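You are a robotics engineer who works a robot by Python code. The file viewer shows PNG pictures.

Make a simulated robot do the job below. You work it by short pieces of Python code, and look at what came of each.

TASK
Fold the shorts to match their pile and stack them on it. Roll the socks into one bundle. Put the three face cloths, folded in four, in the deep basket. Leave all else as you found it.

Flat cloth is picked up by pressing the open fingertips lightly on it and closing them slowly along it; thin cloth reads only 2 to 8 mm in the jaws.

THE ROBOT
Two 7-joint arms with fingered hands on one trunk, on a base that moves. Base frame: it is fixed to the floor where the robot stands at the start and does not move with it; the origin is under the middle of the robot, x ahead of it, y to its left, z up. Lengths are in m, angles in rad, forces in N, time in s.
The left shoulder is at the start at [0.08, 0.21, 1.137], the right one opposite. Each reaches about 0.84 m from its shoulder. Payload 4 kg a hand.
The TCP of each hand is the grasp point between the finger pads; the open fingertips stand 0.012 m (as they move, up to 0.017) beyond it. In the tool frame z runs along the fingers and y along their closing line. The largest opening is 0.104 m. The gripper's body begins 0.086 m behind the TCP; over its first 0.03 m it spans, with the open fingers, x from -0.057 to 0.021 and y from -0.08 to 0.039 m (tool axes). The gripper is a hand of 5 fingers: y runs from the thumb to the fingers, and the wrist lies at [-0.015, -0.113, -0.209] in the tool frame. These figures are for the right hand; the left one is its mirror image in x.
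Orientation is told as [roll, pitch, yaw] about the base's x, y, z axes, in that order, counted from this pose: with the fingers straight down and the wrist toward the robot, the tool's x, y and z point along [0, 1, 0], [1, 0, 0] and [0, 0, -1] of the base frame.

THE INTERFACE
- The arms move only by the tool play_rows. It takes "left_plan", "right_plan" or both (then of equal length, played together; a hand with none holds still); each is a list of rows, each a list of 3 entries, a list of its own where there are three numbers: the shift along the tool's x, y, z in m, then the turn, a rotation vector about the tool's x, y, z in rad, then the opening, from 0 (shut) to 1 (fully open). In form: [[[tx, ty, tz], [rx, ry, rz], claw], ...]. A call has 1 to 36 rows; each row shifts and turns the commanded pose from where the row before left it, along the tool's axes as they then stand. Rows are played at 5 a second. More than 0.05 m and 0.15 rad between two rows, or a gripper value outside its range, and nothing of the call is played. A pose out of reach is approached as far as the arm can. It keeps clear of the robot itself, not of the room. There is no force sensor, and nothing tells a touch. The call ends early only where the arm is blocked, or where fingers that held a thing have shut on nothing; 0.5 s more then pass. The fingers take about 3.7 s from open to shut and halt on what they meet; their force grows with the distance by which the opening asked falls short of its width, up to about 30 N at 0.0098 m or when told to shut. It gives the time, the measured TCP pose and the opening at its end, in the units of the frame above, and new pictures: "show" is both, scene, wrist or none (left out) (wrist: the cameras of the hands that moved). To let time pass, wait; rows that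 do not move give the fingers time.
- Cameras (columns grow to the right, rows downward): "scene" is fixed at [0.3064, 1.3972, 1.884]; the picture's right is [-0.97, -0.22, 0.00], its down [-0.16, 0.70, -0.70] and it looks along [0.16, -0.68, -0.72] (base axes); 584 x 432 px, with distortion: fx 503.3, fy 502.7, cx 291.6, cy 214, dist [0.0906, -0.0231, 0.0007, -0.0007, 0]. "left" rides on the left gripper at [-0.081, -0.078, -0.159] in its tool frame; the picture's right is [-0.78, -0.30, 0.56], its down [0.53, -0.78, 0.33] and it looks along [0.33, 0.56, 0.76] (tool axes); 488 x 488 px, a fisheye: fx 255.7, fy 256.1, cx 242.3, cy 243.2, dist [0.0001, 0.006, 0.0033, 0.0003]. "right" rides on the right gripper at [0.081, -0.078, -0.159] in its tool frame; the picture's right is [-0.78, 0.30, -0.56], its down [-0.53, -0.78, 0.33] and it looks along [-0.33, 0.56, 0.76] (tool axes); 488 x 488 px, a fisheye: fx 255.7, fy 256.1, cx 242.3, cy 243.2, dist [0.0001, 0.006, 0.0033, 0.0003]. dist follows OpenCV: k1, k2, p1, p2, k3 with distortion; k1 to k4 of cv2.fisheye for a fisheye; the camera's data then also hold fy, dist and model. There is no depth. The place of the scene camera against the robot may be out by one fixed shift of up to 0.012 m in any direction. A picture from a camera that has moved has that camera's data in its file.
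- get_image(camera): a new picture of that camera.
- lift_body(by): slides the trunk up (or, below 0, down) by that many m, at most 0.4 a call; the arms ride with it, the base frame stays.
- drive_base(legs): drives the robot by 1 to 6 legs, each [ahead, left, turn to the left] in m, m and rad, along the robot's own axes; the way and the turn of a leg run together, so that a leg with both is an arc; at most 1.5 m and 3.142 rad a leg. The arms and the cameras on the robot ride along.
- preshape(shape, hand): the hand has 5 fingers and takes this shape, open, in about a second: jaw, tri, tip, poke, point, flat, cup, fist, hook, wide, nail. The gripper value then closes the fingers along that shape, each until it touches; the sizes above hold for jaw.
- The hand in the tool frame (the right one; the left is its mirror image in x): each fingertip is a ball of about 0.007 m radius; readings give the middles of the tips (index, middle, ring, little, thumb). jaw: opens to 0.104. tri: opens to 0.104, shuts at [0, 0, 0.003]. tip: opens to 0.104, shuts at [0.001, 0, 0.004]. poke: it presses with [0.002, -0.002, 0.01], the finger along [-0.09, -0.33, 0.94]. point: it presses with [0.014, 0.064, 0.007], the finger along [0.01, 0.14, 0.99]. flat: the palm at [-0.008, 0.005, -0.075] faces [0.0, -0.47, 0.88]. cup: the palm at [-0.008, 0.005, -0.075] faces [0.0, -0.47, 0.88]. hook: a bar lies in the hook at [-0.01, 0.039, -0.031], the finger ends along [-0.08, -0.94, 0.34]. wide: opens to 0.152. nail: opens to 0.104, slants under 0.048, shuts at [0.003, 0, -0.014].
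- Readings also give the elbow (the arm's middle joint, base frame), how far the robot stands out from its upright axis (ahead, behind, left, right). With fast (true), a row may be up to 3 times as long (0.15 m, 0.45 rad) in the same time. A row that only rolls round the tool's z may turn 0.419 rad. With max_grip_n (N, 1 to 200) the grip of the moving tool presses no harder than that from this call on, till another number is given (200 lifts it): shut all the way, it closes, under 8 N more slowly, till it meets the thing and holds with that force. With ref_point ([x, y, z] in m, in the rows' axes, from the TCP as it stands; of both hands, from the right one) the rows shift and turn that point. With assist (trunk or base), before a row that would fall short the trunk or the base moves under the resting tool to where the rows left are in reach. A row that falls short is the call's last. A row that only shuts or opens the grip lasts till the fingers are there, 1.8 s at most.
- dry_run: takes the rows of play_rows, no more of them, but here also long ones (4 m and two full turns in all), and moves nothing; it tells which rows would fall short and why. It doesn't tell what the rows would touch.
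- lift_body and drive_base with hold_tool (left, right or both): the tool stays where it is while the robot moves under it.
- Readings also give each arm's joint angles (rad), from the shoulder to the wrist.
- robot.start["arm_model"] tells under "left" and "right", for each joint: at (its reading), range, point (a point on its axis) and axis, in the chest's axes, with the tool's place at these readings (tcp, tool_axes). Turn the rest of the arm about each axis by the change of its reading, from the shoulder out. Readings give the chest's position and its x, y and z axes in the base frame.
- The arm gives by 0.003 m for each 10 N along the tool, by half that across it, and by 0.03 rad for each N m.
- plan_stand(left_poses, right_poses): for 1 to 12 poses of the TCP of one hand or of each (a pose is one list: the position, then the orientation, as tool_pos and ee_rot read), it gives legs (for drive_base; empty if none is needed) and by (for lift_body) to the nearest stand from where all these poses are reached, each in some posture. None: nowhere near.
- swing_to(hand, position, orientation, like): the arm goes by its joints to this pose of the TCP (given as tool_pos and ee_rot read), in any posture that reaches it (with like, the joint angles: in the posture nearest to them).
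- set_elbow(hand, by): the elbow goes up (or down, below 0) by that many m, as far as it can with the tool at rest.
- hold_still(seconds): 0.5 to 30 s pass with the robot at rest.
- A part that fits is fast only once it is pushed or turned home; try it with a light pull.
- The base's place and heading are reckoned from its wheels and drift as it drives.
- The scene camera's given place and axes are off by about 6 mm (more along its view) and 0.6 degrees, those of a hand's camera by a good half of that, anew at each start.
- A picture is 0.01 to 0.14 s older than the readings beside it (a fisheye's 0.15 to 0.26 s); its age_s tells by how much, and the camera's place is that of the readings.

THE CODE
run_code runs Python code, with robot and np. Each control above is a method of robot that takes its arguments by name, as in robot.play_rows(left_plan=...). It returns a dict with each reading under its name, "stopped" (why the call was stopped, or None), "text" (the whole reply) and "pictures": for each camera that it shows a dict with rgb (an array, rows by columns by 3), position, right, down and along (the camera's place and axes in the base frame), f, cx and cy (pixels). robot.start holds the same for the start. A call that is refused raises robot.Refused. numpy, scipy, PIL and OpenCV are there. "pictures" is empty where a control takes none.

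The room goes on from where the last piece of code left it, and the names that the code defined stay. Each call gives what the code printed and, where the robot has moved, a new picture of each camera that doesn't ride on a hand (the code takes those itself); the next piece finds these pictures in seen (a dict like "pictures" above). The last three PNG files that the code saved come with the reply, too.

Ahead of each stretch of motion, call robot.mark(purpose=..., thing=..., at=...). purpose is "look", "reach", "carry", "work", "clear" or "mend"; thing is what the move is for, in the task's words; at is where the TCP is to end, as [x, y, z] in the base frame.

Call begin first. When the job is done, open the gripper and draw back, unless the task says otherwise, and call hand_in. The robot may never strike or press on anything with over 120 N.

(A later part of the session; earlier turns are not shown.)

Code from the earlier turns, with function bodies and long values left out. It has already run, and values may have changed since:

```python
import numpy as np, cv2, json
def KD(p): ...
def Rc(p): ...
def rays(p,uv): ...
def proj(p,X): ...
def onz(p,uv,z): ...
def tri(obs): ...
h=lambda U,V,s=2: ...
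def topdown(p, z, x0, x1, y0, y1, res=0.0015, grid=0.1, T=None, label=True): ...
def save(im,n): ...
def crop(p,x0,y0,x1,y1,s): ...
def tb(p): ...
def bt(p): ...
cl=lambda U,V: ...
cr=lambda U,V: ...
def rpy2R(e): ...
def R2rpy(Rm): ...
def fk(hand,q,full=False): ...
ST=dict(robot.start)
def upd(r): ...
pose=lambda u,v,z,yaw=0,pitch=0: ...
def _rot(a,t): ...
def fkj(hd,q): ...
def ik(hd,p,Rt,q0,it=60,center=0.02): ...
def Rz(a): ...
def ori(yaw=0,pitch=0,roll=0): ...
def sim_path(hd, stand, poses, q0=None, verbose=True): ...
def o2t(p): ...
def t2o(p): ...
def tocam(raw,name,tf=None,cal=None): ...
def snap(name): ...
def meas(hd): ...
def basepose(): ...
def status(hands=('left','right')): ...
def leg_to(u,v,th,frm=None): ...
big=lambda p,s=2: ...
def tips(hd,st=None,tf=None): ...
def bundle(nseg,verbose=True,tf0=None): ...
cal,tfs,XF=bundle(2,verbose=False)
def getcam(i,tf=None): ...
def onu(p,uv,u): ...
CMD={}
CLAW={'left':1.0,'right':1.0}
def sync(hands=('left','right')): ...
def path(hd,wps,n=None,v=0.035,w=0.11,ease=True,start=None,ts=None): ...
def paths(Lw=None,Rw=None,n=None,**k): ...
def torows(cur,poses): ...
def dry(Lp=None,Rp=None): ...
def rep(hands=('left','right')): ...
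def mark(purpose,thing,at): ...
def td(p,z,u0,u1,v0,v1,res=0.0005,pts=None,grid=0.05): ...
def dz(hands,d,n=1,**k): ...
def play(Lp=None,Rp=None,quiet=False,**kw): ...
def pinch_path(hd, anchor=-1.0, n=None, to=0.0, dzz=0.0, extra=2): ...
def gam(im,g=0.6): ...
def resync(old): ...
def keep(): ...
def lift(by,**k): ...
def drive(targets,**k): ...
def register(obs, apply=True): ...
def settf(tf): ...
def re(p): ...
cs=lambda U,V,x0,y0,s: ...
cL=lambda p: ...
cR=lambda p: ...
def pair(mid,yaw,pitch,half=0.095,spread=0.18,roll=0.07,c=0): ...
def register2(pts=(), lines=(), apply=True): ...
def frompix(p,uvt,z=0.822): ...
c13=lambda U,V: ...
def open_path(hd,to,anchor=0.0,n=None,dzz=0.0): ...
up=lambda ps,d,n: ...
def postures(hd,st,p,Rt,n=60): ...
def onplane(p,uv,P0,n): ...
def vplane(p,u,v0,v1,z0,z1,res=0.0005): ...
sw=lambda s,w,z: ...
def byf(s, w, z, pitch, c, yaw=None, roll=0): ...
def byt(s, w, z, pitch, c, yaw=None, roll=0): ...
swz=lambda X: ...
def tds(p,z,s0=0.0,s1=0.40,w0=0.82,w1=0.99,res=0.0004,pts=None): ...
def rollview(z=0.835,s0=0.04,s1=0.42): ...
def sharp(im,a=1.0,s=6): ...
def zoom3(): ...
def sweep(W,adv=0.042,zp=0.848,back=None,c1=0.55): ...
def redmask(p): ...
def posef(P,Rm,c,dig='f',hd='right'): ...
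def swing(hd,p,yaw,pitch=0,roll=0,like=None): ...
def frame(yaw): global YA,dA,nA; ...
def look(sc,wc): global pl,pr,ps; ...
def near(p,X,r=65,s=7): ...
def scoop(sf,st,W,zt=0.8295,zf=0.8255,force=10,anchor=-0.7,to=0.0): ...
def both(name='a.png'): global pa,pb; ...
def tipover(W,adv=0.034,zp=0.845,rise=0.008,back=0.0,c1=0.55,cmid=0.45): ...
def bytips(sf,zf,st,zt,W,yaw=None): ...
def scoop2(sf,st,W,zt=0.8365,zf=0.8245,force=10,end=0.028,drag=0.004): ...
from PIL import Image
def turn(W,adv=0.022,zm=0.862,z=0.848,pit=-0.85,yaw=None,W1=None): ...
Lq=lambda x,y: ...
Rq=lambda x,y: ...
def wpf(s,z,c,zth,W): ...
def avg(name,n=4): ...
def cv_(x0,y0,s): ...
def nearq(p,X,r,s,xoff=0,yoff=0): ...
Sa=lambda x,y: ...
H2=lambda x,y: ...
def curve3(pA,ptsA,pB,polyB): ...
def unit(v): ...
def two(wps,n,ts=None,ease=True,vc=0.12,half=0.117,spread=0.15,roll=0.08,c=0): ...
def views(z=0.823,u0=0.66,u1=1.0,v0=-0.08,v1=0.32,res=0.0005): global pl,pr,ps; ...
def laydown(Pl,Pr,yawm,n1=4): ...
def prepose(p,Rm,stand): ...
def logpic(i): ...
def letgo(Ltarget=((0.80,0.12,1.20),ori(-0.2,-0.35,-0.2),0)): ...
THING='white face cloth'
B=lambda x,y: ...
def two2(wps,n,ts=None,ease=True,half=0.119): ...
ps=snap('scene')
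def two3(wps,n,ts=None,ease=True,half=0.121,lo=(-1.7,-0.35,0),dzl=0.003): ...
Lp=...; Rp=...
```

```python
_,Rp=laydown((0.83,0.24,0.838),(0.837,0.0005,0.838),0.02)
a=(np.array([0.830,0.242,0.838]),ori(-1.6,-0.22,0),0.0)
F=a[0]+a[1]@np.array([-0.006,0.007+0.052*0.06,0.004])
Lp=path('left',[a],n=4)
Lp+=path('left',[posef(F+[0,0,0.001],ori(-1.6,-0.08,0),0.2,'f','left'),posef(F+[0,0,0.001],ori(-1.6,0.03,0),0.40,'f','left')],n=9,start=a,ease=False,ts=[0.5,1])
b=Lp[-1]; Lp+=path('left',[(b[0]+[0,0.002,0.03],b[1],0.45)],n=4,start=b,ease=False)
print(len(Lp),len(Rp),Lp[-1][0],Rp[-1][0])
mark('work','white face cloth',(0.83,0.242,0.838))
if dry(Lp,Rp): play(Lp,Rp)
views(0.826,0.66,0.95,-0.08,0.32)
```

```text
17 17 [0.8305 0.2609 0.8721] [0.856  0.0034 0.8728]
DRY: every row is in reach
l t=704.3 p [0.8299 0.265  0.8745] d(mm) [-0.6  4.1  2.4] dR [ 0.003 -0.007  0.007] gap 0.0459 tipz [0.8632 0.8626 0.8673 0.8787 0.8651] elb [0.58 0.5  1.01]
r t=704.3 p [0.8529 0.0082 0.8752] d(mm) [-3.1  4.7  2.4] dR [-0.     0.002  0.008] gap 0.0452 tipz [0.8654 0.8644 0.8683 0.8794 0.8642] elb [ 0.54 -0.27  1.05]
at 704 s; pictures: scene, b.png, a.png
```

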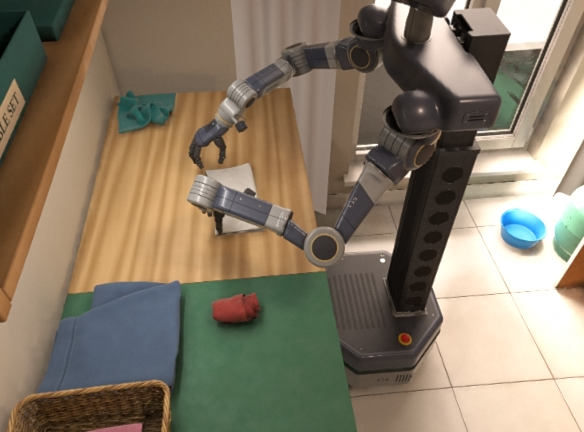

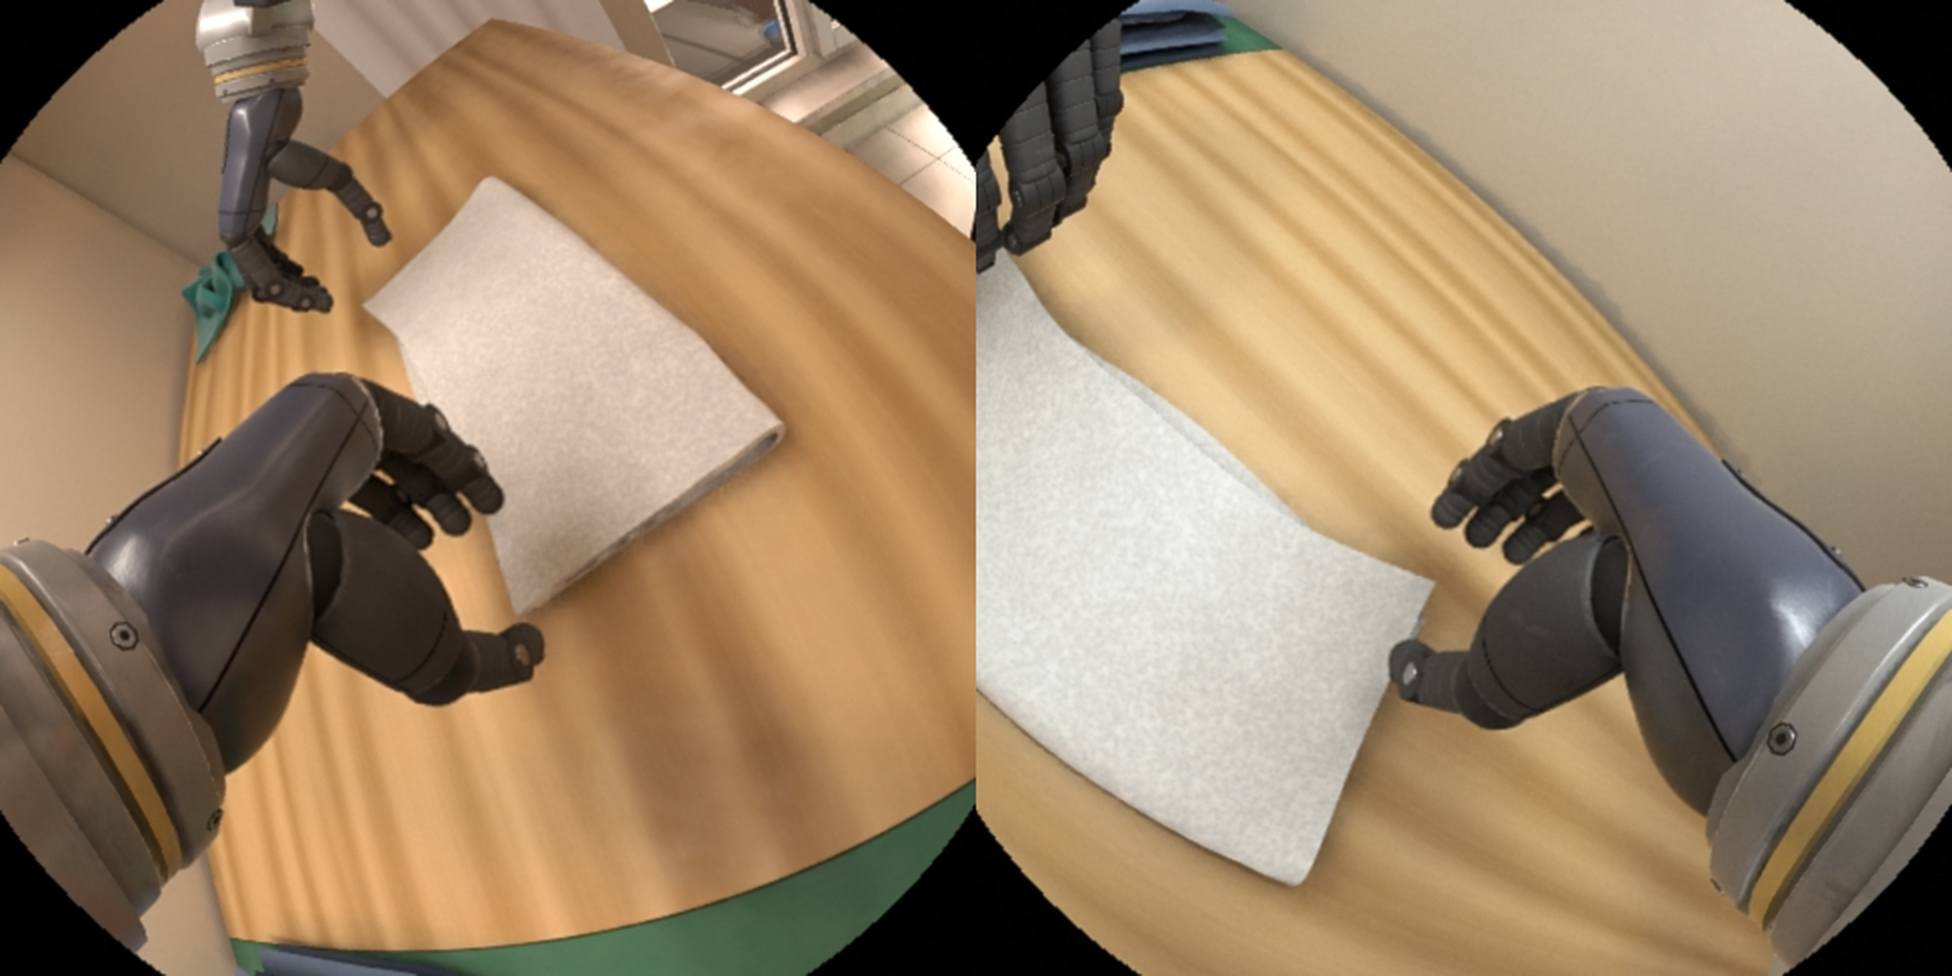

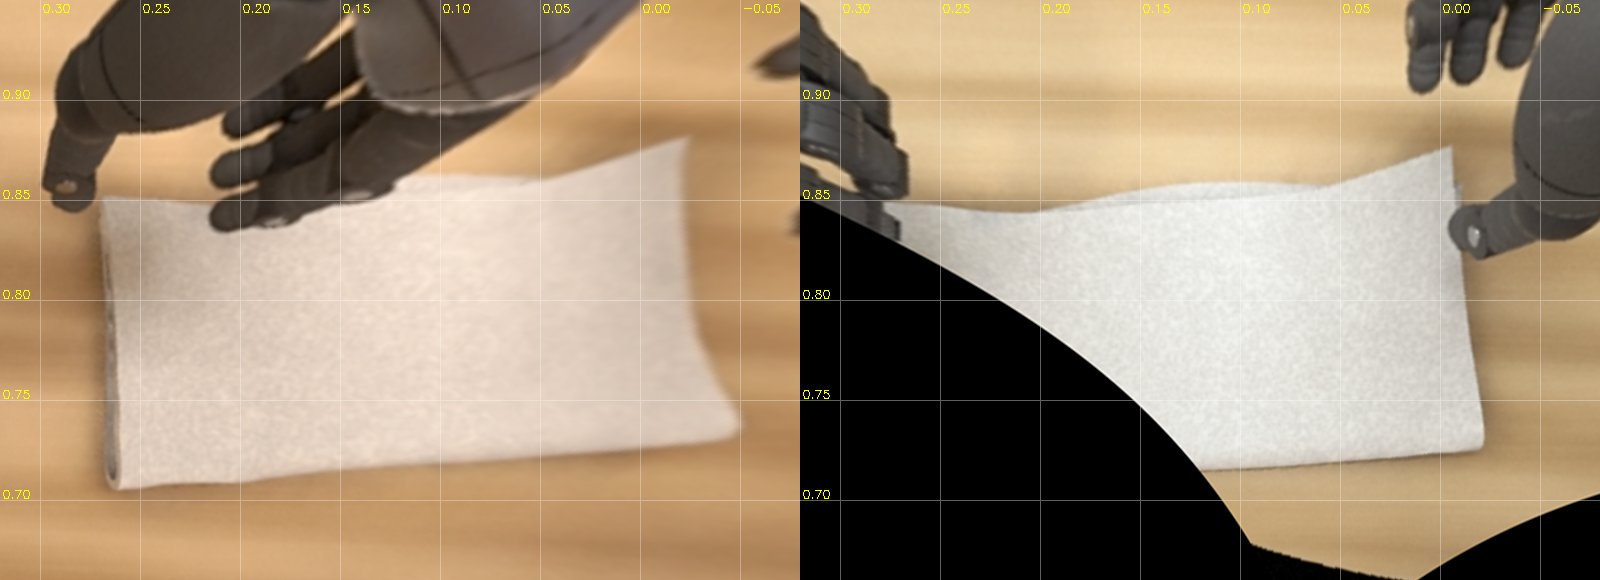

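```python
Lp=path('left',[((0.80,0.18,0.88),ori(-1.55,0.0,0),0.5),((0.786,0.130,0.862),ori(-1.51,-0.02,0),0.53)],n=11)
Rp=path('right',[((0.85,-0.03,0.92),ori(0.3,-0.08,0.03),0.45),((0.84,-0.10,0.985),ori(0.62,-0.2,0),0.45)],n=11)
mark('reach','white face cloth',(0.786,0.13,0.8315))
if dry(Lp,Rp): play(Lp,Rp)
views(0.828,0.66,0.95,-0.08,0.32)
print(tips('left'))
```

```text
DRY: every row is in reach
l t=707.1 p [0.7866 0.1333 0.8637] d(mm) [0.6 3.3 1.7] dR [0.006 0.002 0.002] gap 0.0535 tipz [0.8529 0.8533 0.857  0.869  0.8534] elb [0.59 0.46 0.99]
r t=707.1 p [ 0.8384 -0.0963  0.9878] d(mm) [-1.6  3.7  2.8] dR [-0.    -0.003  0.005] gap 0.0452 tipz [0.983  0.9829 0.9874 0.9992 0.9715] elb [ 0.46 -0.33  1.09]
[[0.7821 0.0994 0.8599]
 [0.8003 0.1002 0.8603]
 [0.8155 0.0996 0.864 ]
 [0.8319 0.0984 0.876 ]
 [0.7838 0.1679 0.8604]]
at 707 s; pictures: scene, b.png, a.png
```

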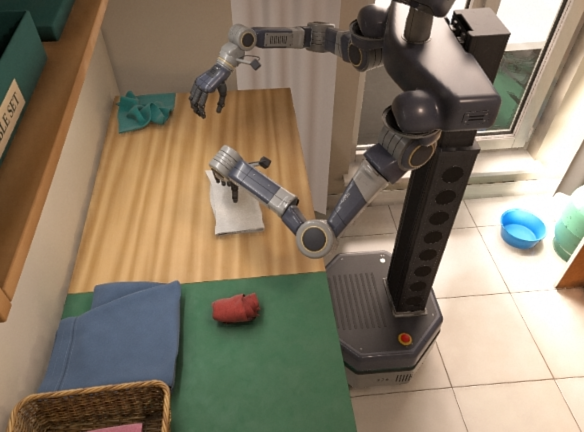

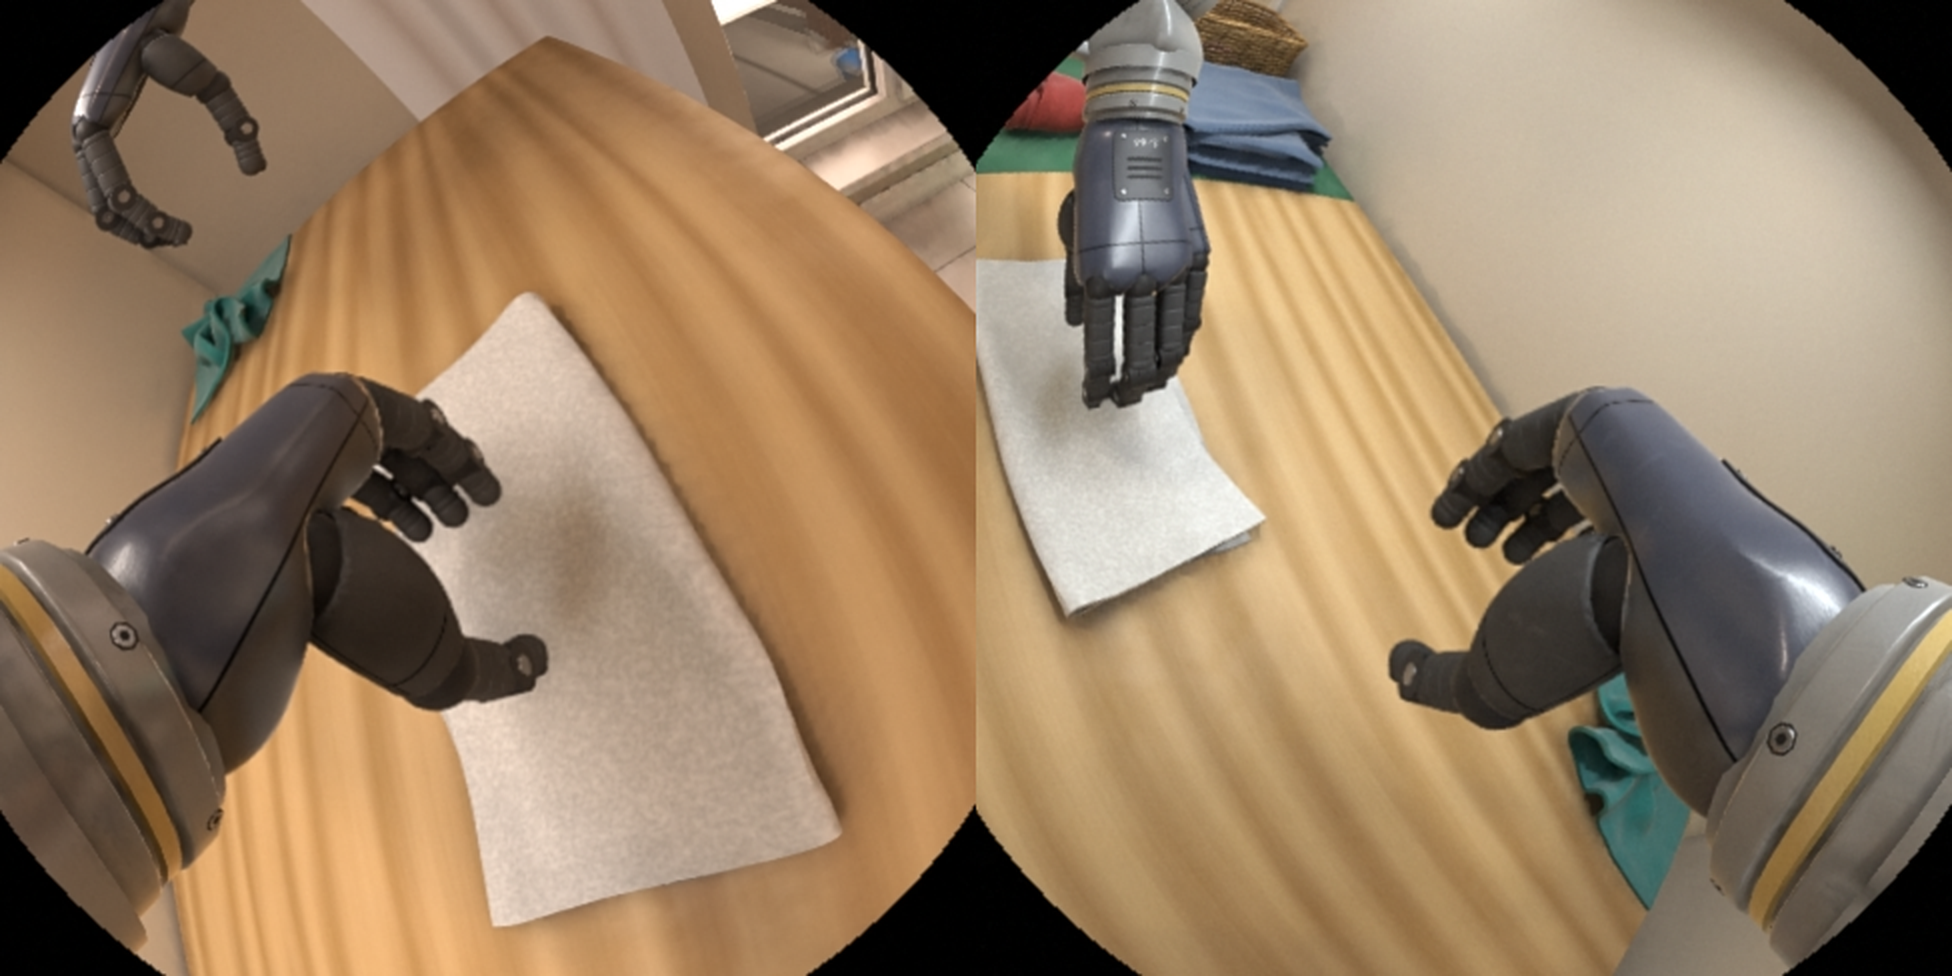

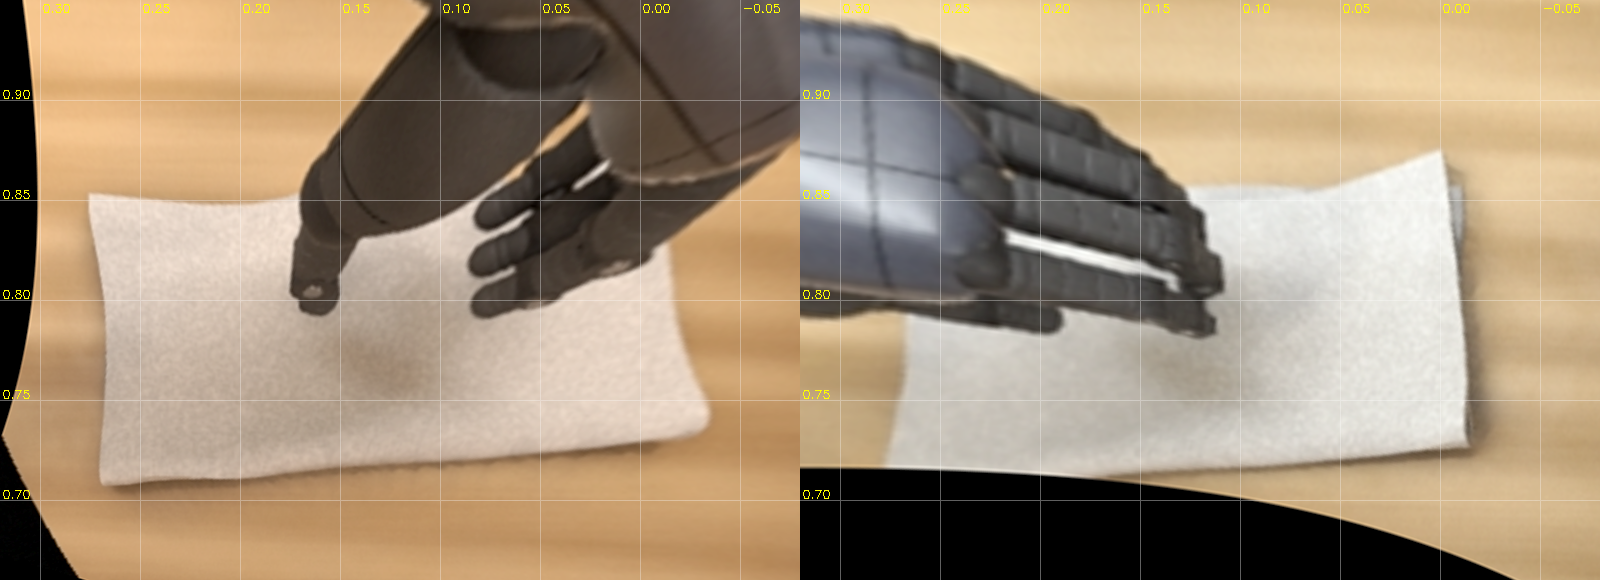

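```python
R_=ori(-1.53,-0.02,0)
Lp=path('left',[((0.786,0.1315,0.8315),R_,0.53)],n=5)
mark('reach','white face cloth',(0.786,0.1315,0.8315))
play(Lp,None,max_grip_n=12)
play(pinch_path('left',anchor=0,extra=3),None,max_grip_n=12)
views(0.828,0.66,0.95,-0.08,0.32)
```

```text
l t=708.5 p [0.7863 0.1348 0.8362] d(mm) [0.3 3.3 4.7] dR [ 0.003 -0.007  0.006] gap 0.0538 tipz [0.8254 0.826  0.8299 0.842  0.8258] elb [0.58 0.46 0.98]
l t=712.2 p [0.7865 0.1341 0.8362] d(mm) [0.5 2.6 4.7] dR [ 0.001 -0.007  0.004] gap 0.0142 tipz [0.8258 0.8264 0.8287 0.8418 0.8287] elb [0.58 0.46 0.98]
at 712 s; pictures: scene, b.png, a.png
```

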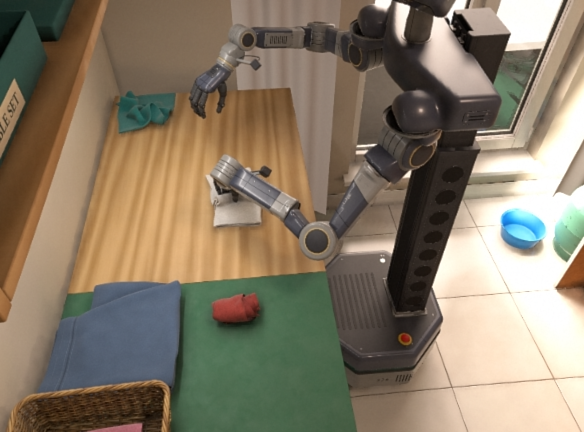

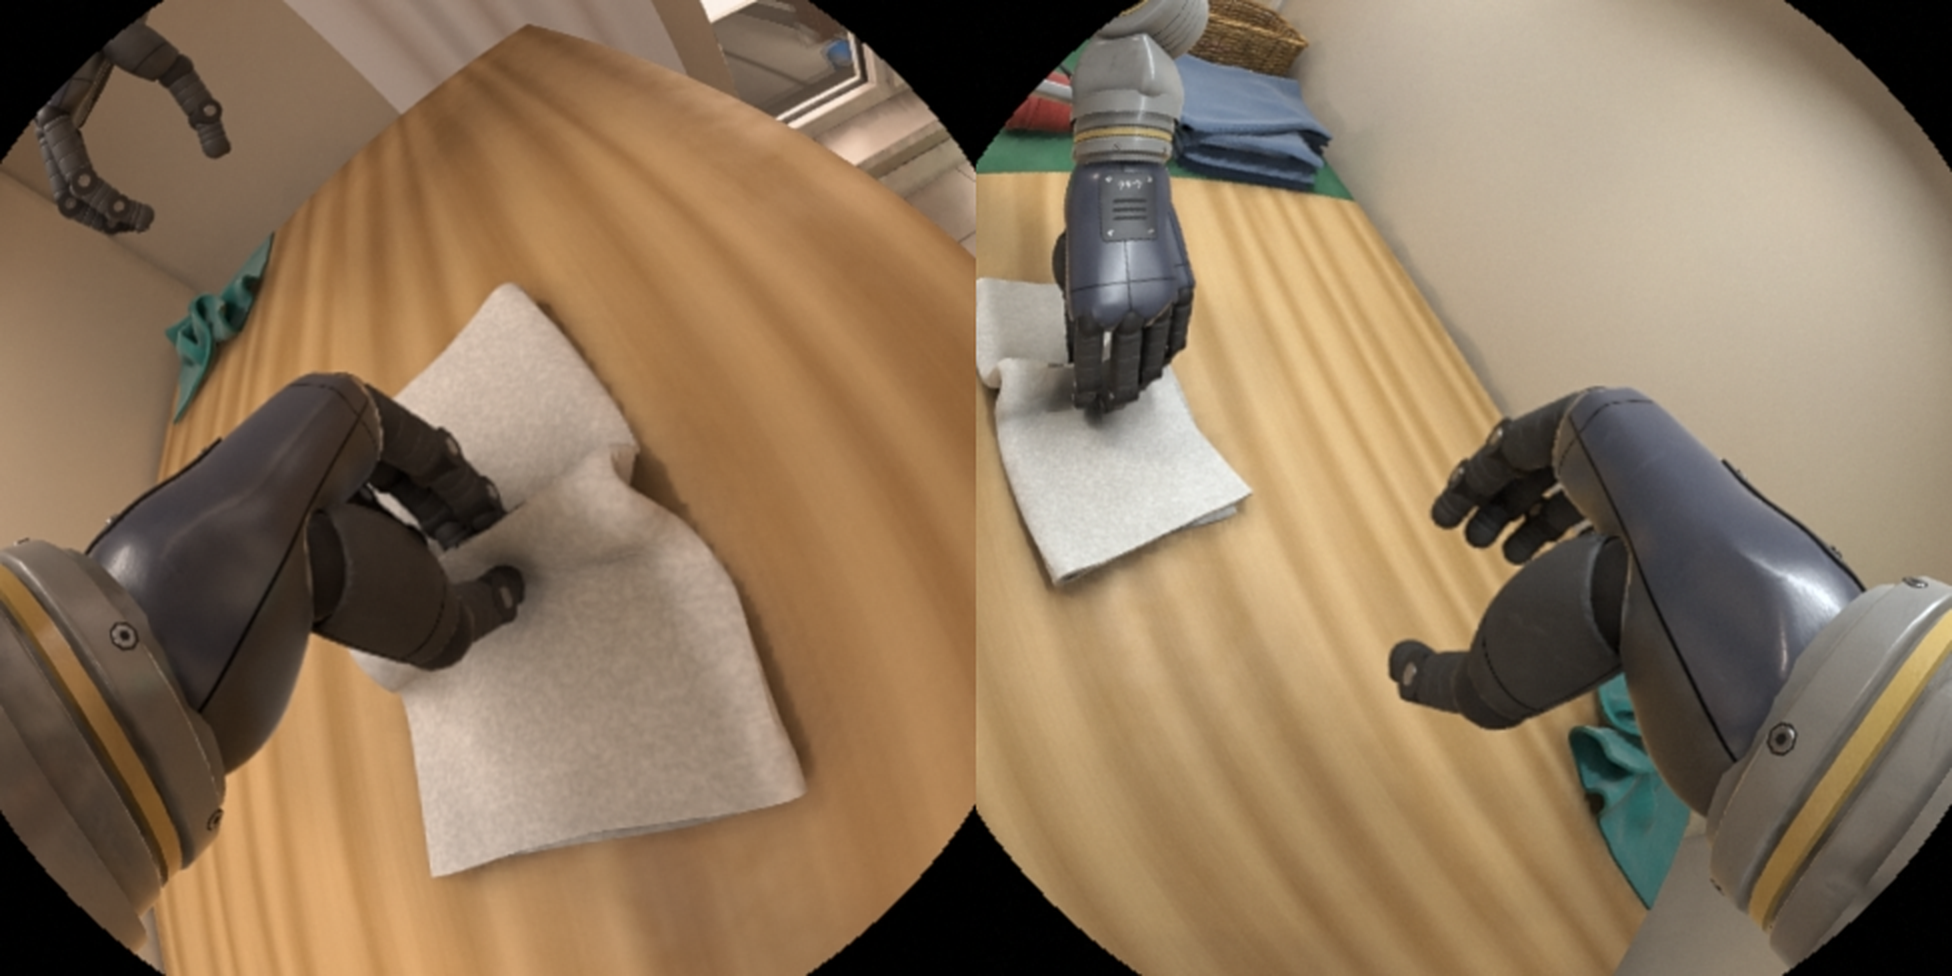

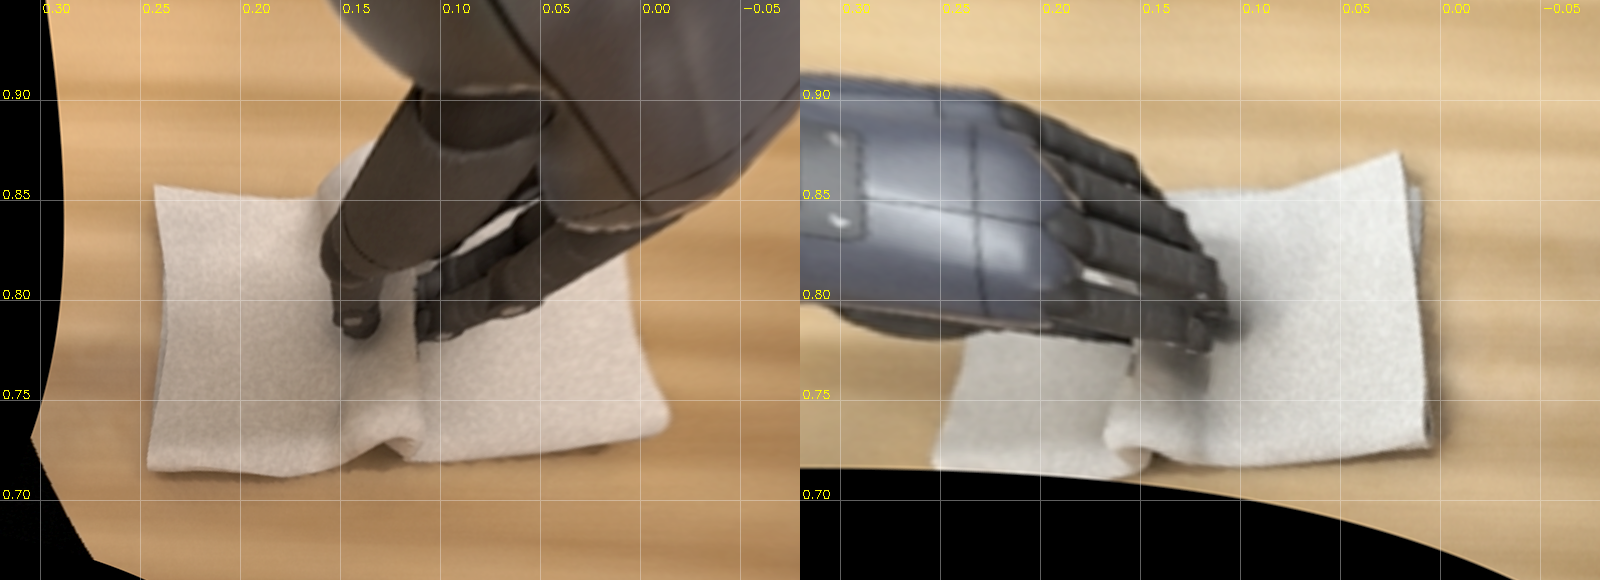

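```python
Lp=path('left',[((0.786,0.1315,0.87),R_,0),((0.786,0.1315,0.99),R_,0)],n=14,ts=[0.35,1])
mark('work','white face cloth',(0.786,0.1315,0.99))
if dry(Lp,None): play(Lp,None)
views(0.828,0.66,0.95,-0.08,0.32)
```

```text
DRY: every row is in reach
l t=715.4 p [0.786  0.1342 0.9921] d(mm) [-0.   2.7  2.1] dR [ 0.006 -0.005  0.003] gap 0.0122 tipz [0.9816 0.9819 0.9845 0.9973 0.9844] elb [0.63 0.46 1.05]
at 716 s; pictures: scene, b.png, a.png
```

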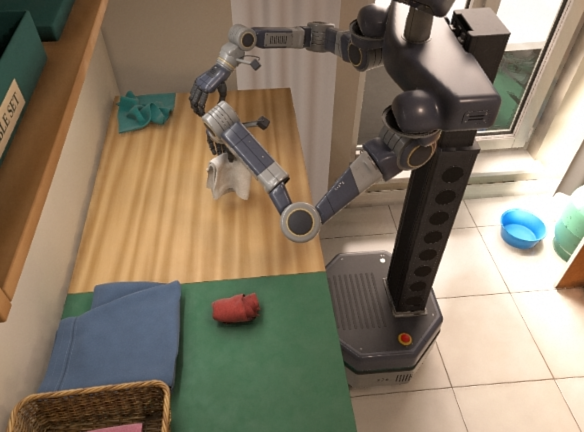

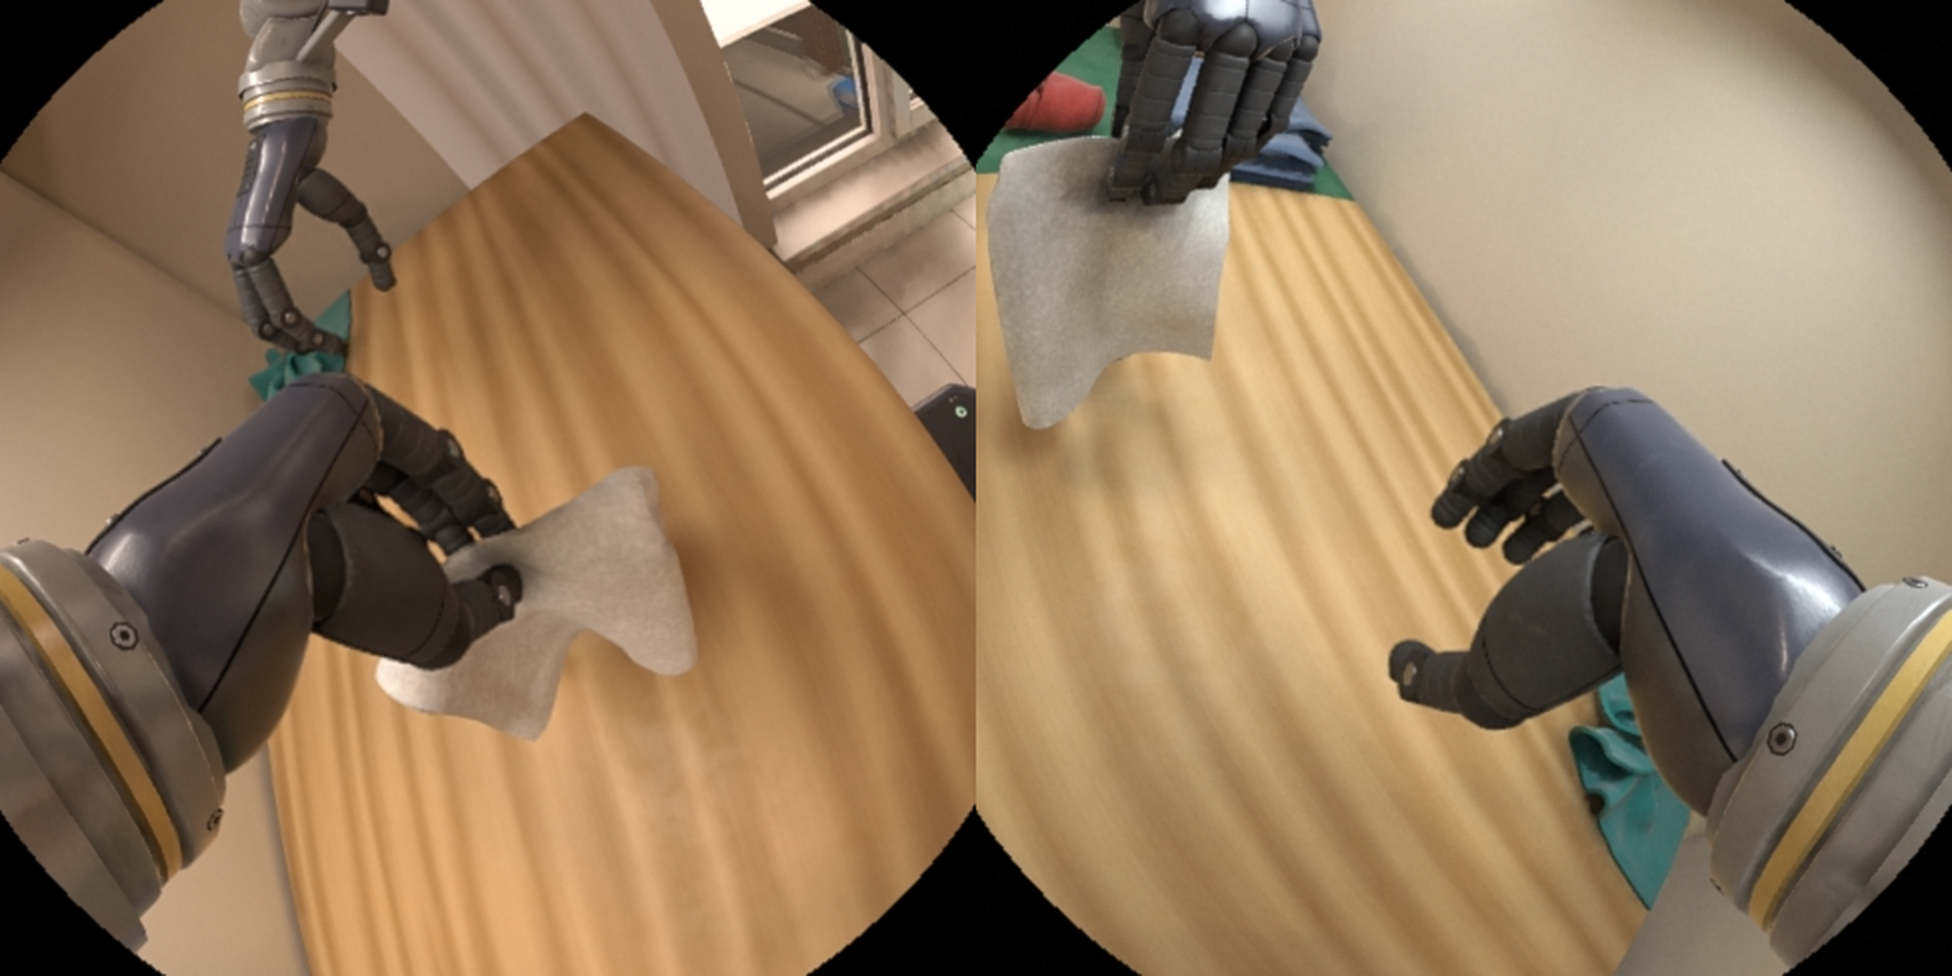

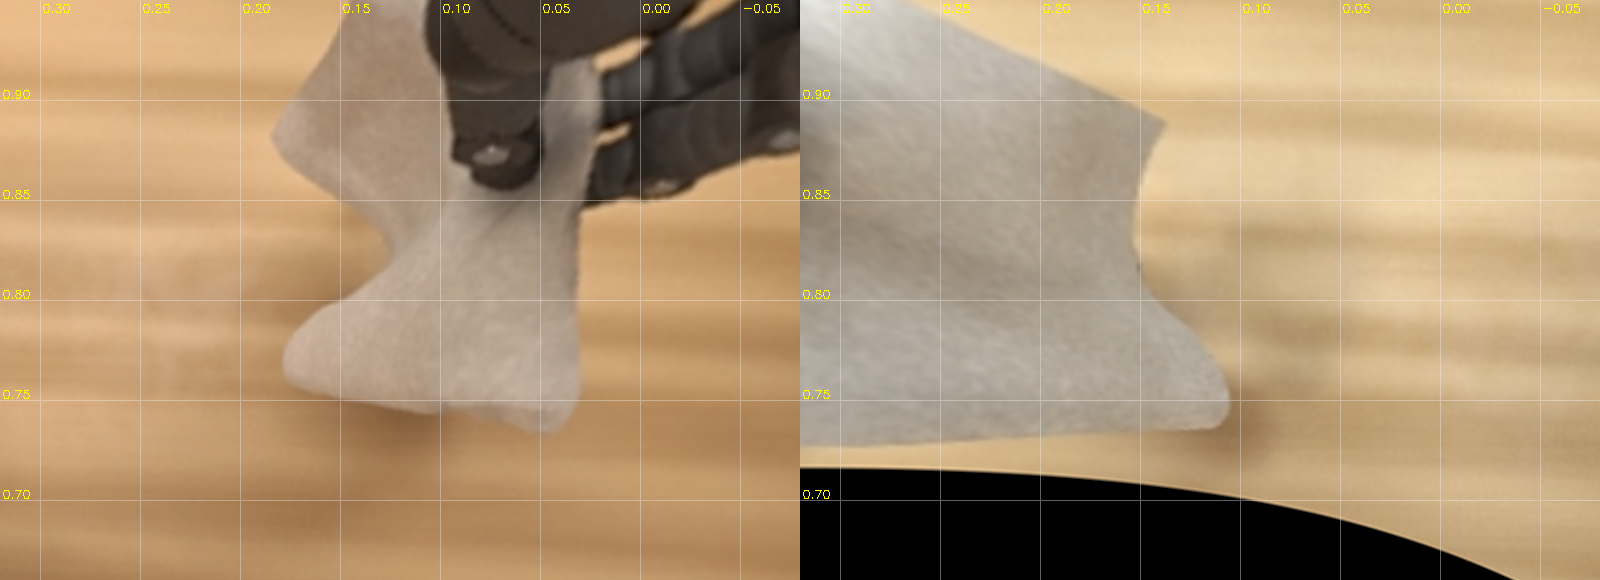

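```python
Lp=path('left',[((0.80,0.22,1.05),ori(-0.9,0.25,0),0),((0.822,0.329,1.085),ori(-0.1,0.55,0),0)],n=20)
mark('carry','white face cloth',(0.975,0.847,1.0))
if dry(Lp,None):
    play(Lp,None)
    drive([(0.345,0.675,-0.35)])
status()
ps=snap('scene'); pl=snap('left'); pr=snap('right')
Image.fromarray(np.hstack([pl['rgb'],pr['rgb']])).resize((1952,976),Image.LANCZOS).save('b.png')
print(XF)
```

```text
DRY: every row is in reach
l t=720.3 p [0.8206 0.3321 1.0881] d(mm) [-1.4  3.1  3.1] dR [ 0.004 -0.002  0.007] gap 0.0086 tipz [1.0737 1.0719 1.0778 1.0869 1.0843] elb [0.62 0.53 1.23]
t 723.3 stopped None base [ 0.3389  0.661  -0.3296  1.1836]
  left [0.8962 0.6749 1.088 ] rpy [ 0.003  0.548 -0.398] gap 0.0086 elbow [0.76 0.93 1.23] q [ 0.59  1.74 -1.27  1.19  1.57 -1.83  0.55]
  right [0.7843 0.2614 0.9885] rpy [-0.005 -0.201  0.32 ] gap 0.0452 elbow [0.35 0.15 1.09] q [ 1.14  1.27 -1.33  1.65  1.47 -0.99 -0.25]
{'crotch': array([0.8759, 0.1455, 0.8268]), 'seam': array([ 0.875 , -0.0831,  0.8292]), 'wn': array([ 0.6775, -0.1435,  0.8323]), 'wf': array([ 1.0656, -0.1441,  0.8393]), 'hno': array([0.5636, 0.3316, 0.8266]), 'hni': array([0.8439, 0.3318, 0.8244]), 'hfi': array([0.9118, 0.3318, 0.8252]), 'hfo': array([1.1887, 0.3318, 0.8307]), 'matn': array([0.5478, 0.4169, 0.8191]), 'matf': array([1.2056, 0.4179, 0.8196]), 'gc': array([ 1.1628, -0.242 ,  0.8277]), 's1': array([0.902 , 0.5166, 0.8228]), 's2': array([0.6846, 0.5251, 0.8226]), 's3': array([0.7162, 0.5582, 0.8196]), 'wc': array([ 0.8059, -0.2455,  0.825 ]), 'tile': array([ 0.4141, -0.0004,  0.    ]), 'tc': array([ 0.547, -0.478,  0.82 ])}
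at 724 s; pictures: scene, b.png
```

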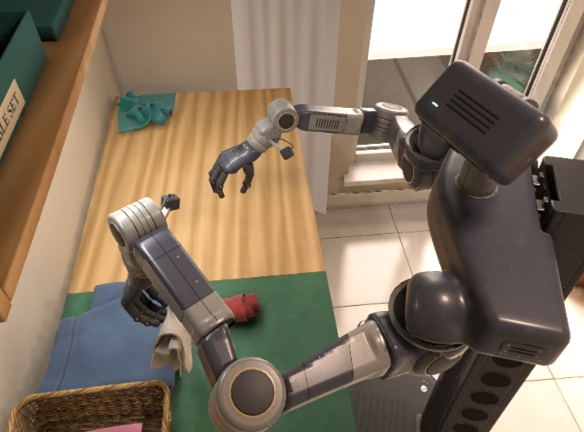

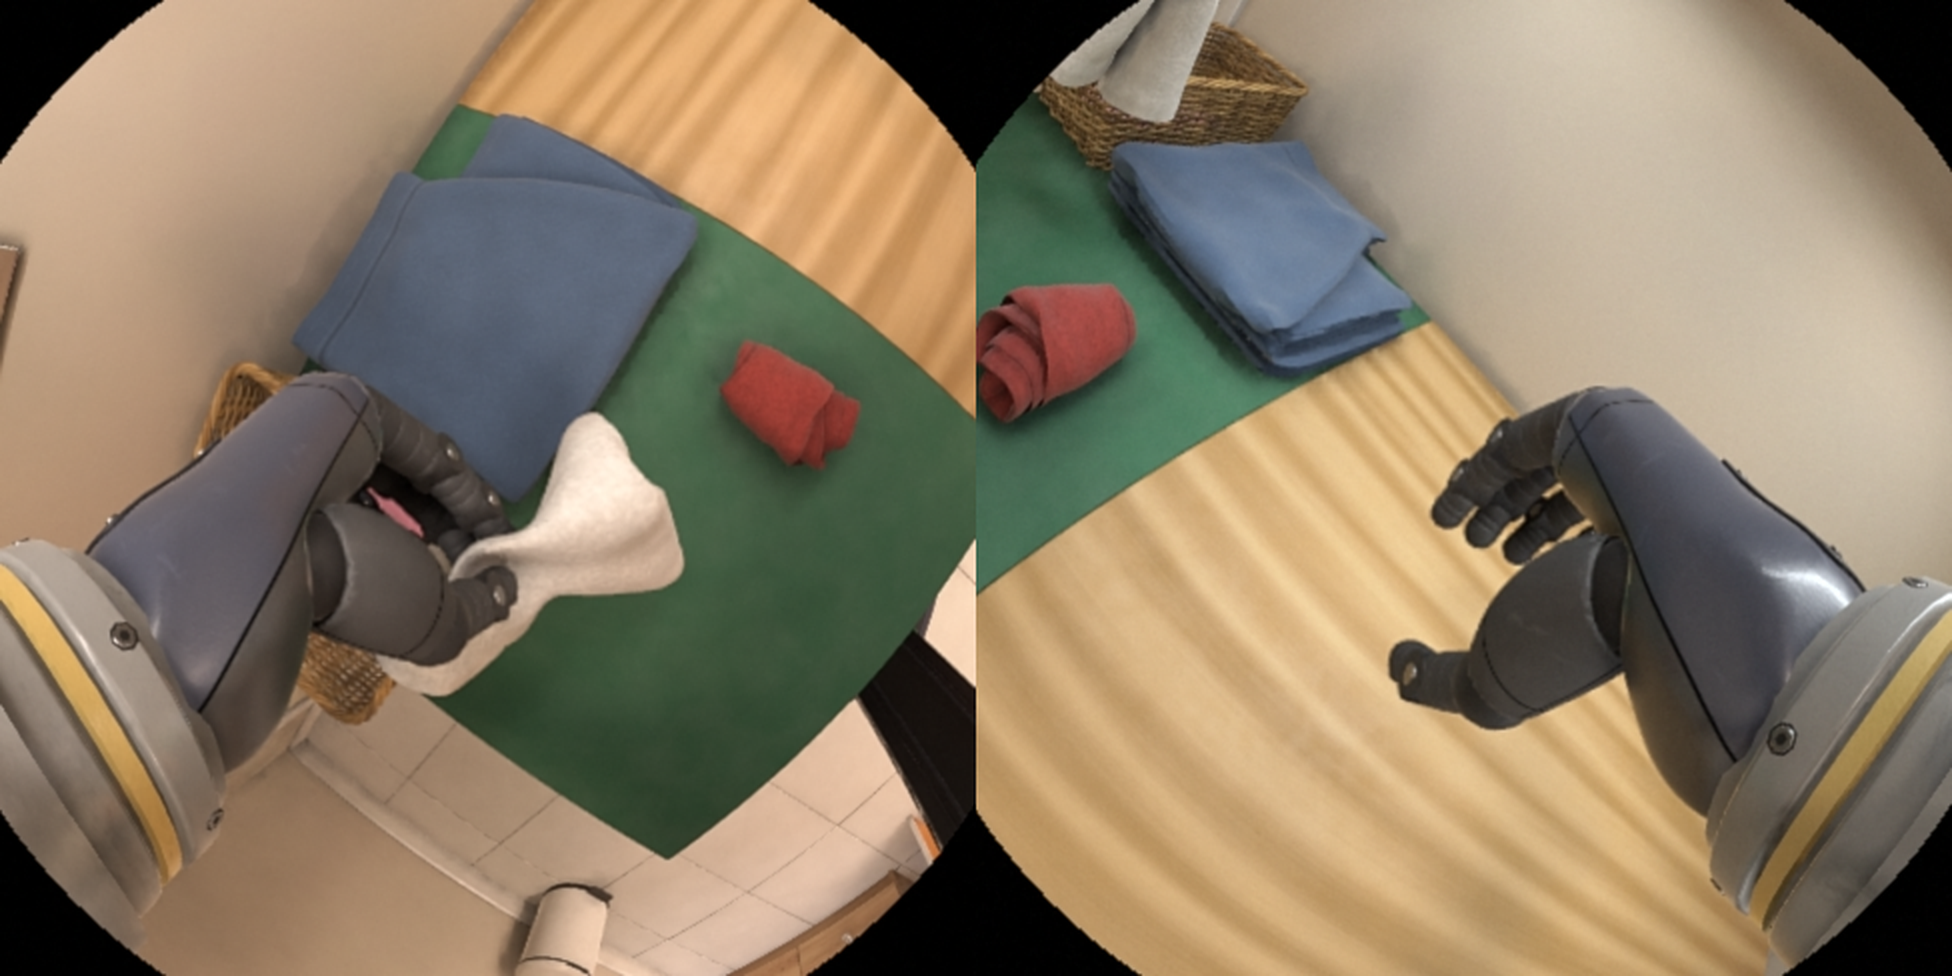

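```python
register2(pts=[(pl,H2(460,103),XF['matf']),(pr,H2(1432-976,322),XF['matf']),(pl,H2(668,859),np.array([0.548,0.967,0.82]))],
          lines=[(pl,H2(970,411),1,0.417,0.82),(pl,H2(800,271),1,0.417,0.82),(pr,H2(980-976,588),1,0.417,0.82),(pr,H2(1200-976,441),1,0.417,0.82)])
status(); print(CMD['left'][0],CMD['right'][0])
pl=re(pl); pr=re(pr)
save(np.hstack([near(ps,meas('left')[0]-[0,0,0.06],r=60,s=7), sharp(crop(pr,0,0,170,170,840/170),0.8,4)[:840,:840]]),'a.png')
```

```text
reg [-0.0026  0.0053 -0.0146] res [ 0.3  0.6  0.4 -0.5  0.1 -0.7 -2.8 -1.   1.5  1.3]
t 723.3 stopped None base [ 0.33    0.66   -0.315   1.1836]
  left [0.8871 0.6821 1.088 ] rpy [ 0.003  0.548 -0.383] gap 0.0086 elbow [0.75 0.93 1.23] q [ 0.59  1.74 -1.27  1.19  1.57 -1.83  0.55]
  right [0.7812 0.267  0.9885] rpy [-0.005 -0.201  0.335] gap 0.0452 elbow [0.35 0.15 1.09] q [ 1.14  1.27 -1.33  1.65  1.47 -0.99 -0.25]
[0.8875 0.6787 1.0849] [0.7816 0.2622 0.9856]
at 724 s; pictures: a.png
```

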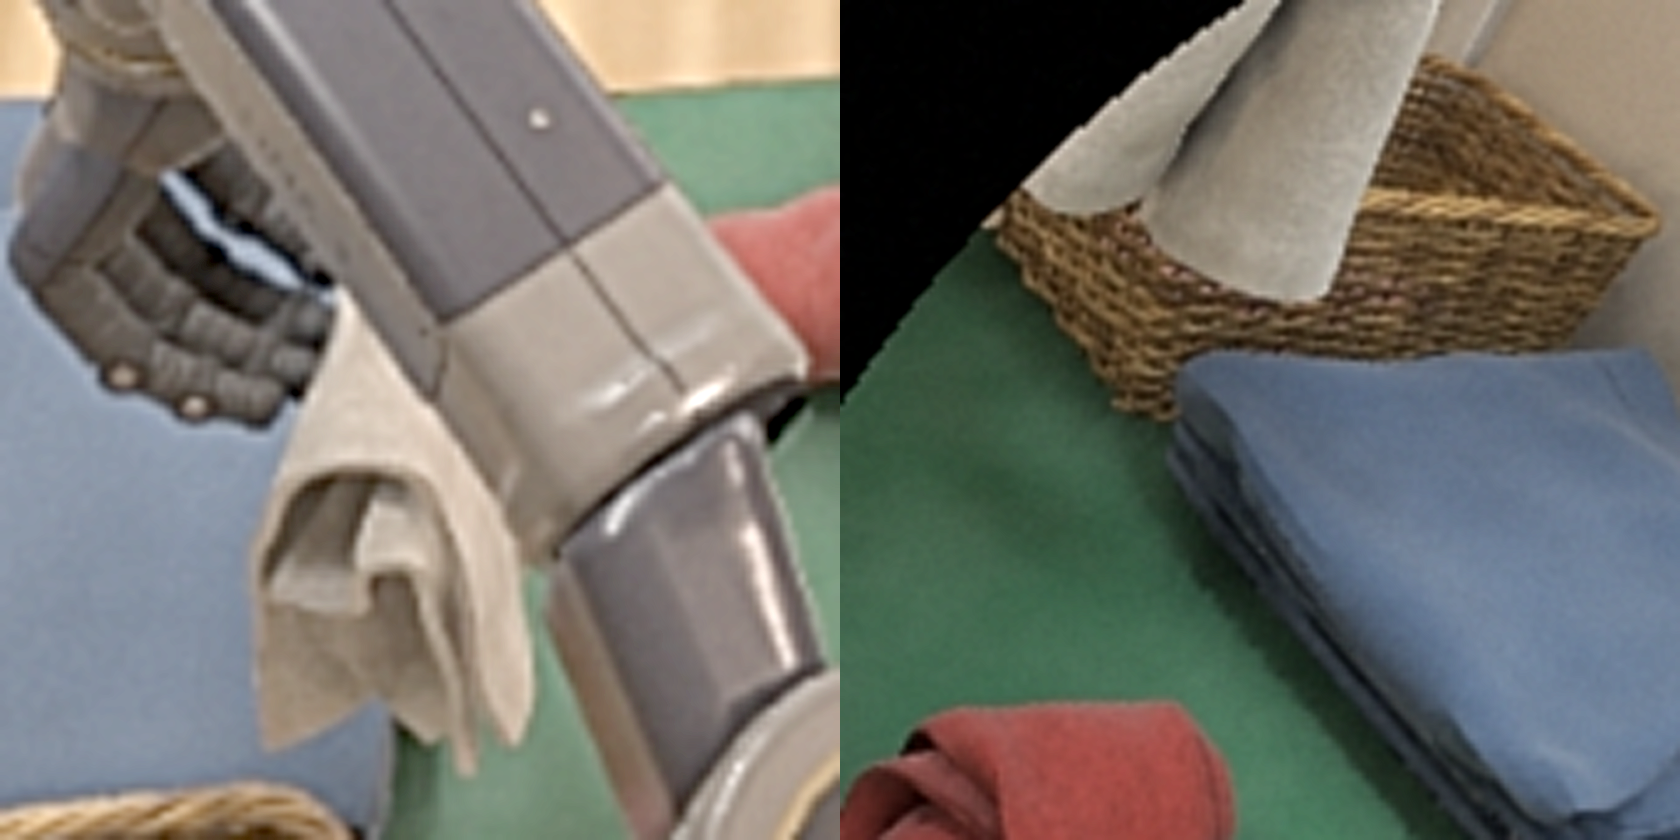

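```python
pa=avg('scene',6); pb=avg('left',4)
save(np.hstack([near(pa,meas('left')[0]-[0,0,0.06],r=36,s=13), near(pb,meas('left')[0]-[0,0,0.03],r=104,s=4.5)[:936,:936]]),'a.png')
print(ST['left_finger_gap'])
```

```text
0.0086
at 726 s; pictures: a.png
```

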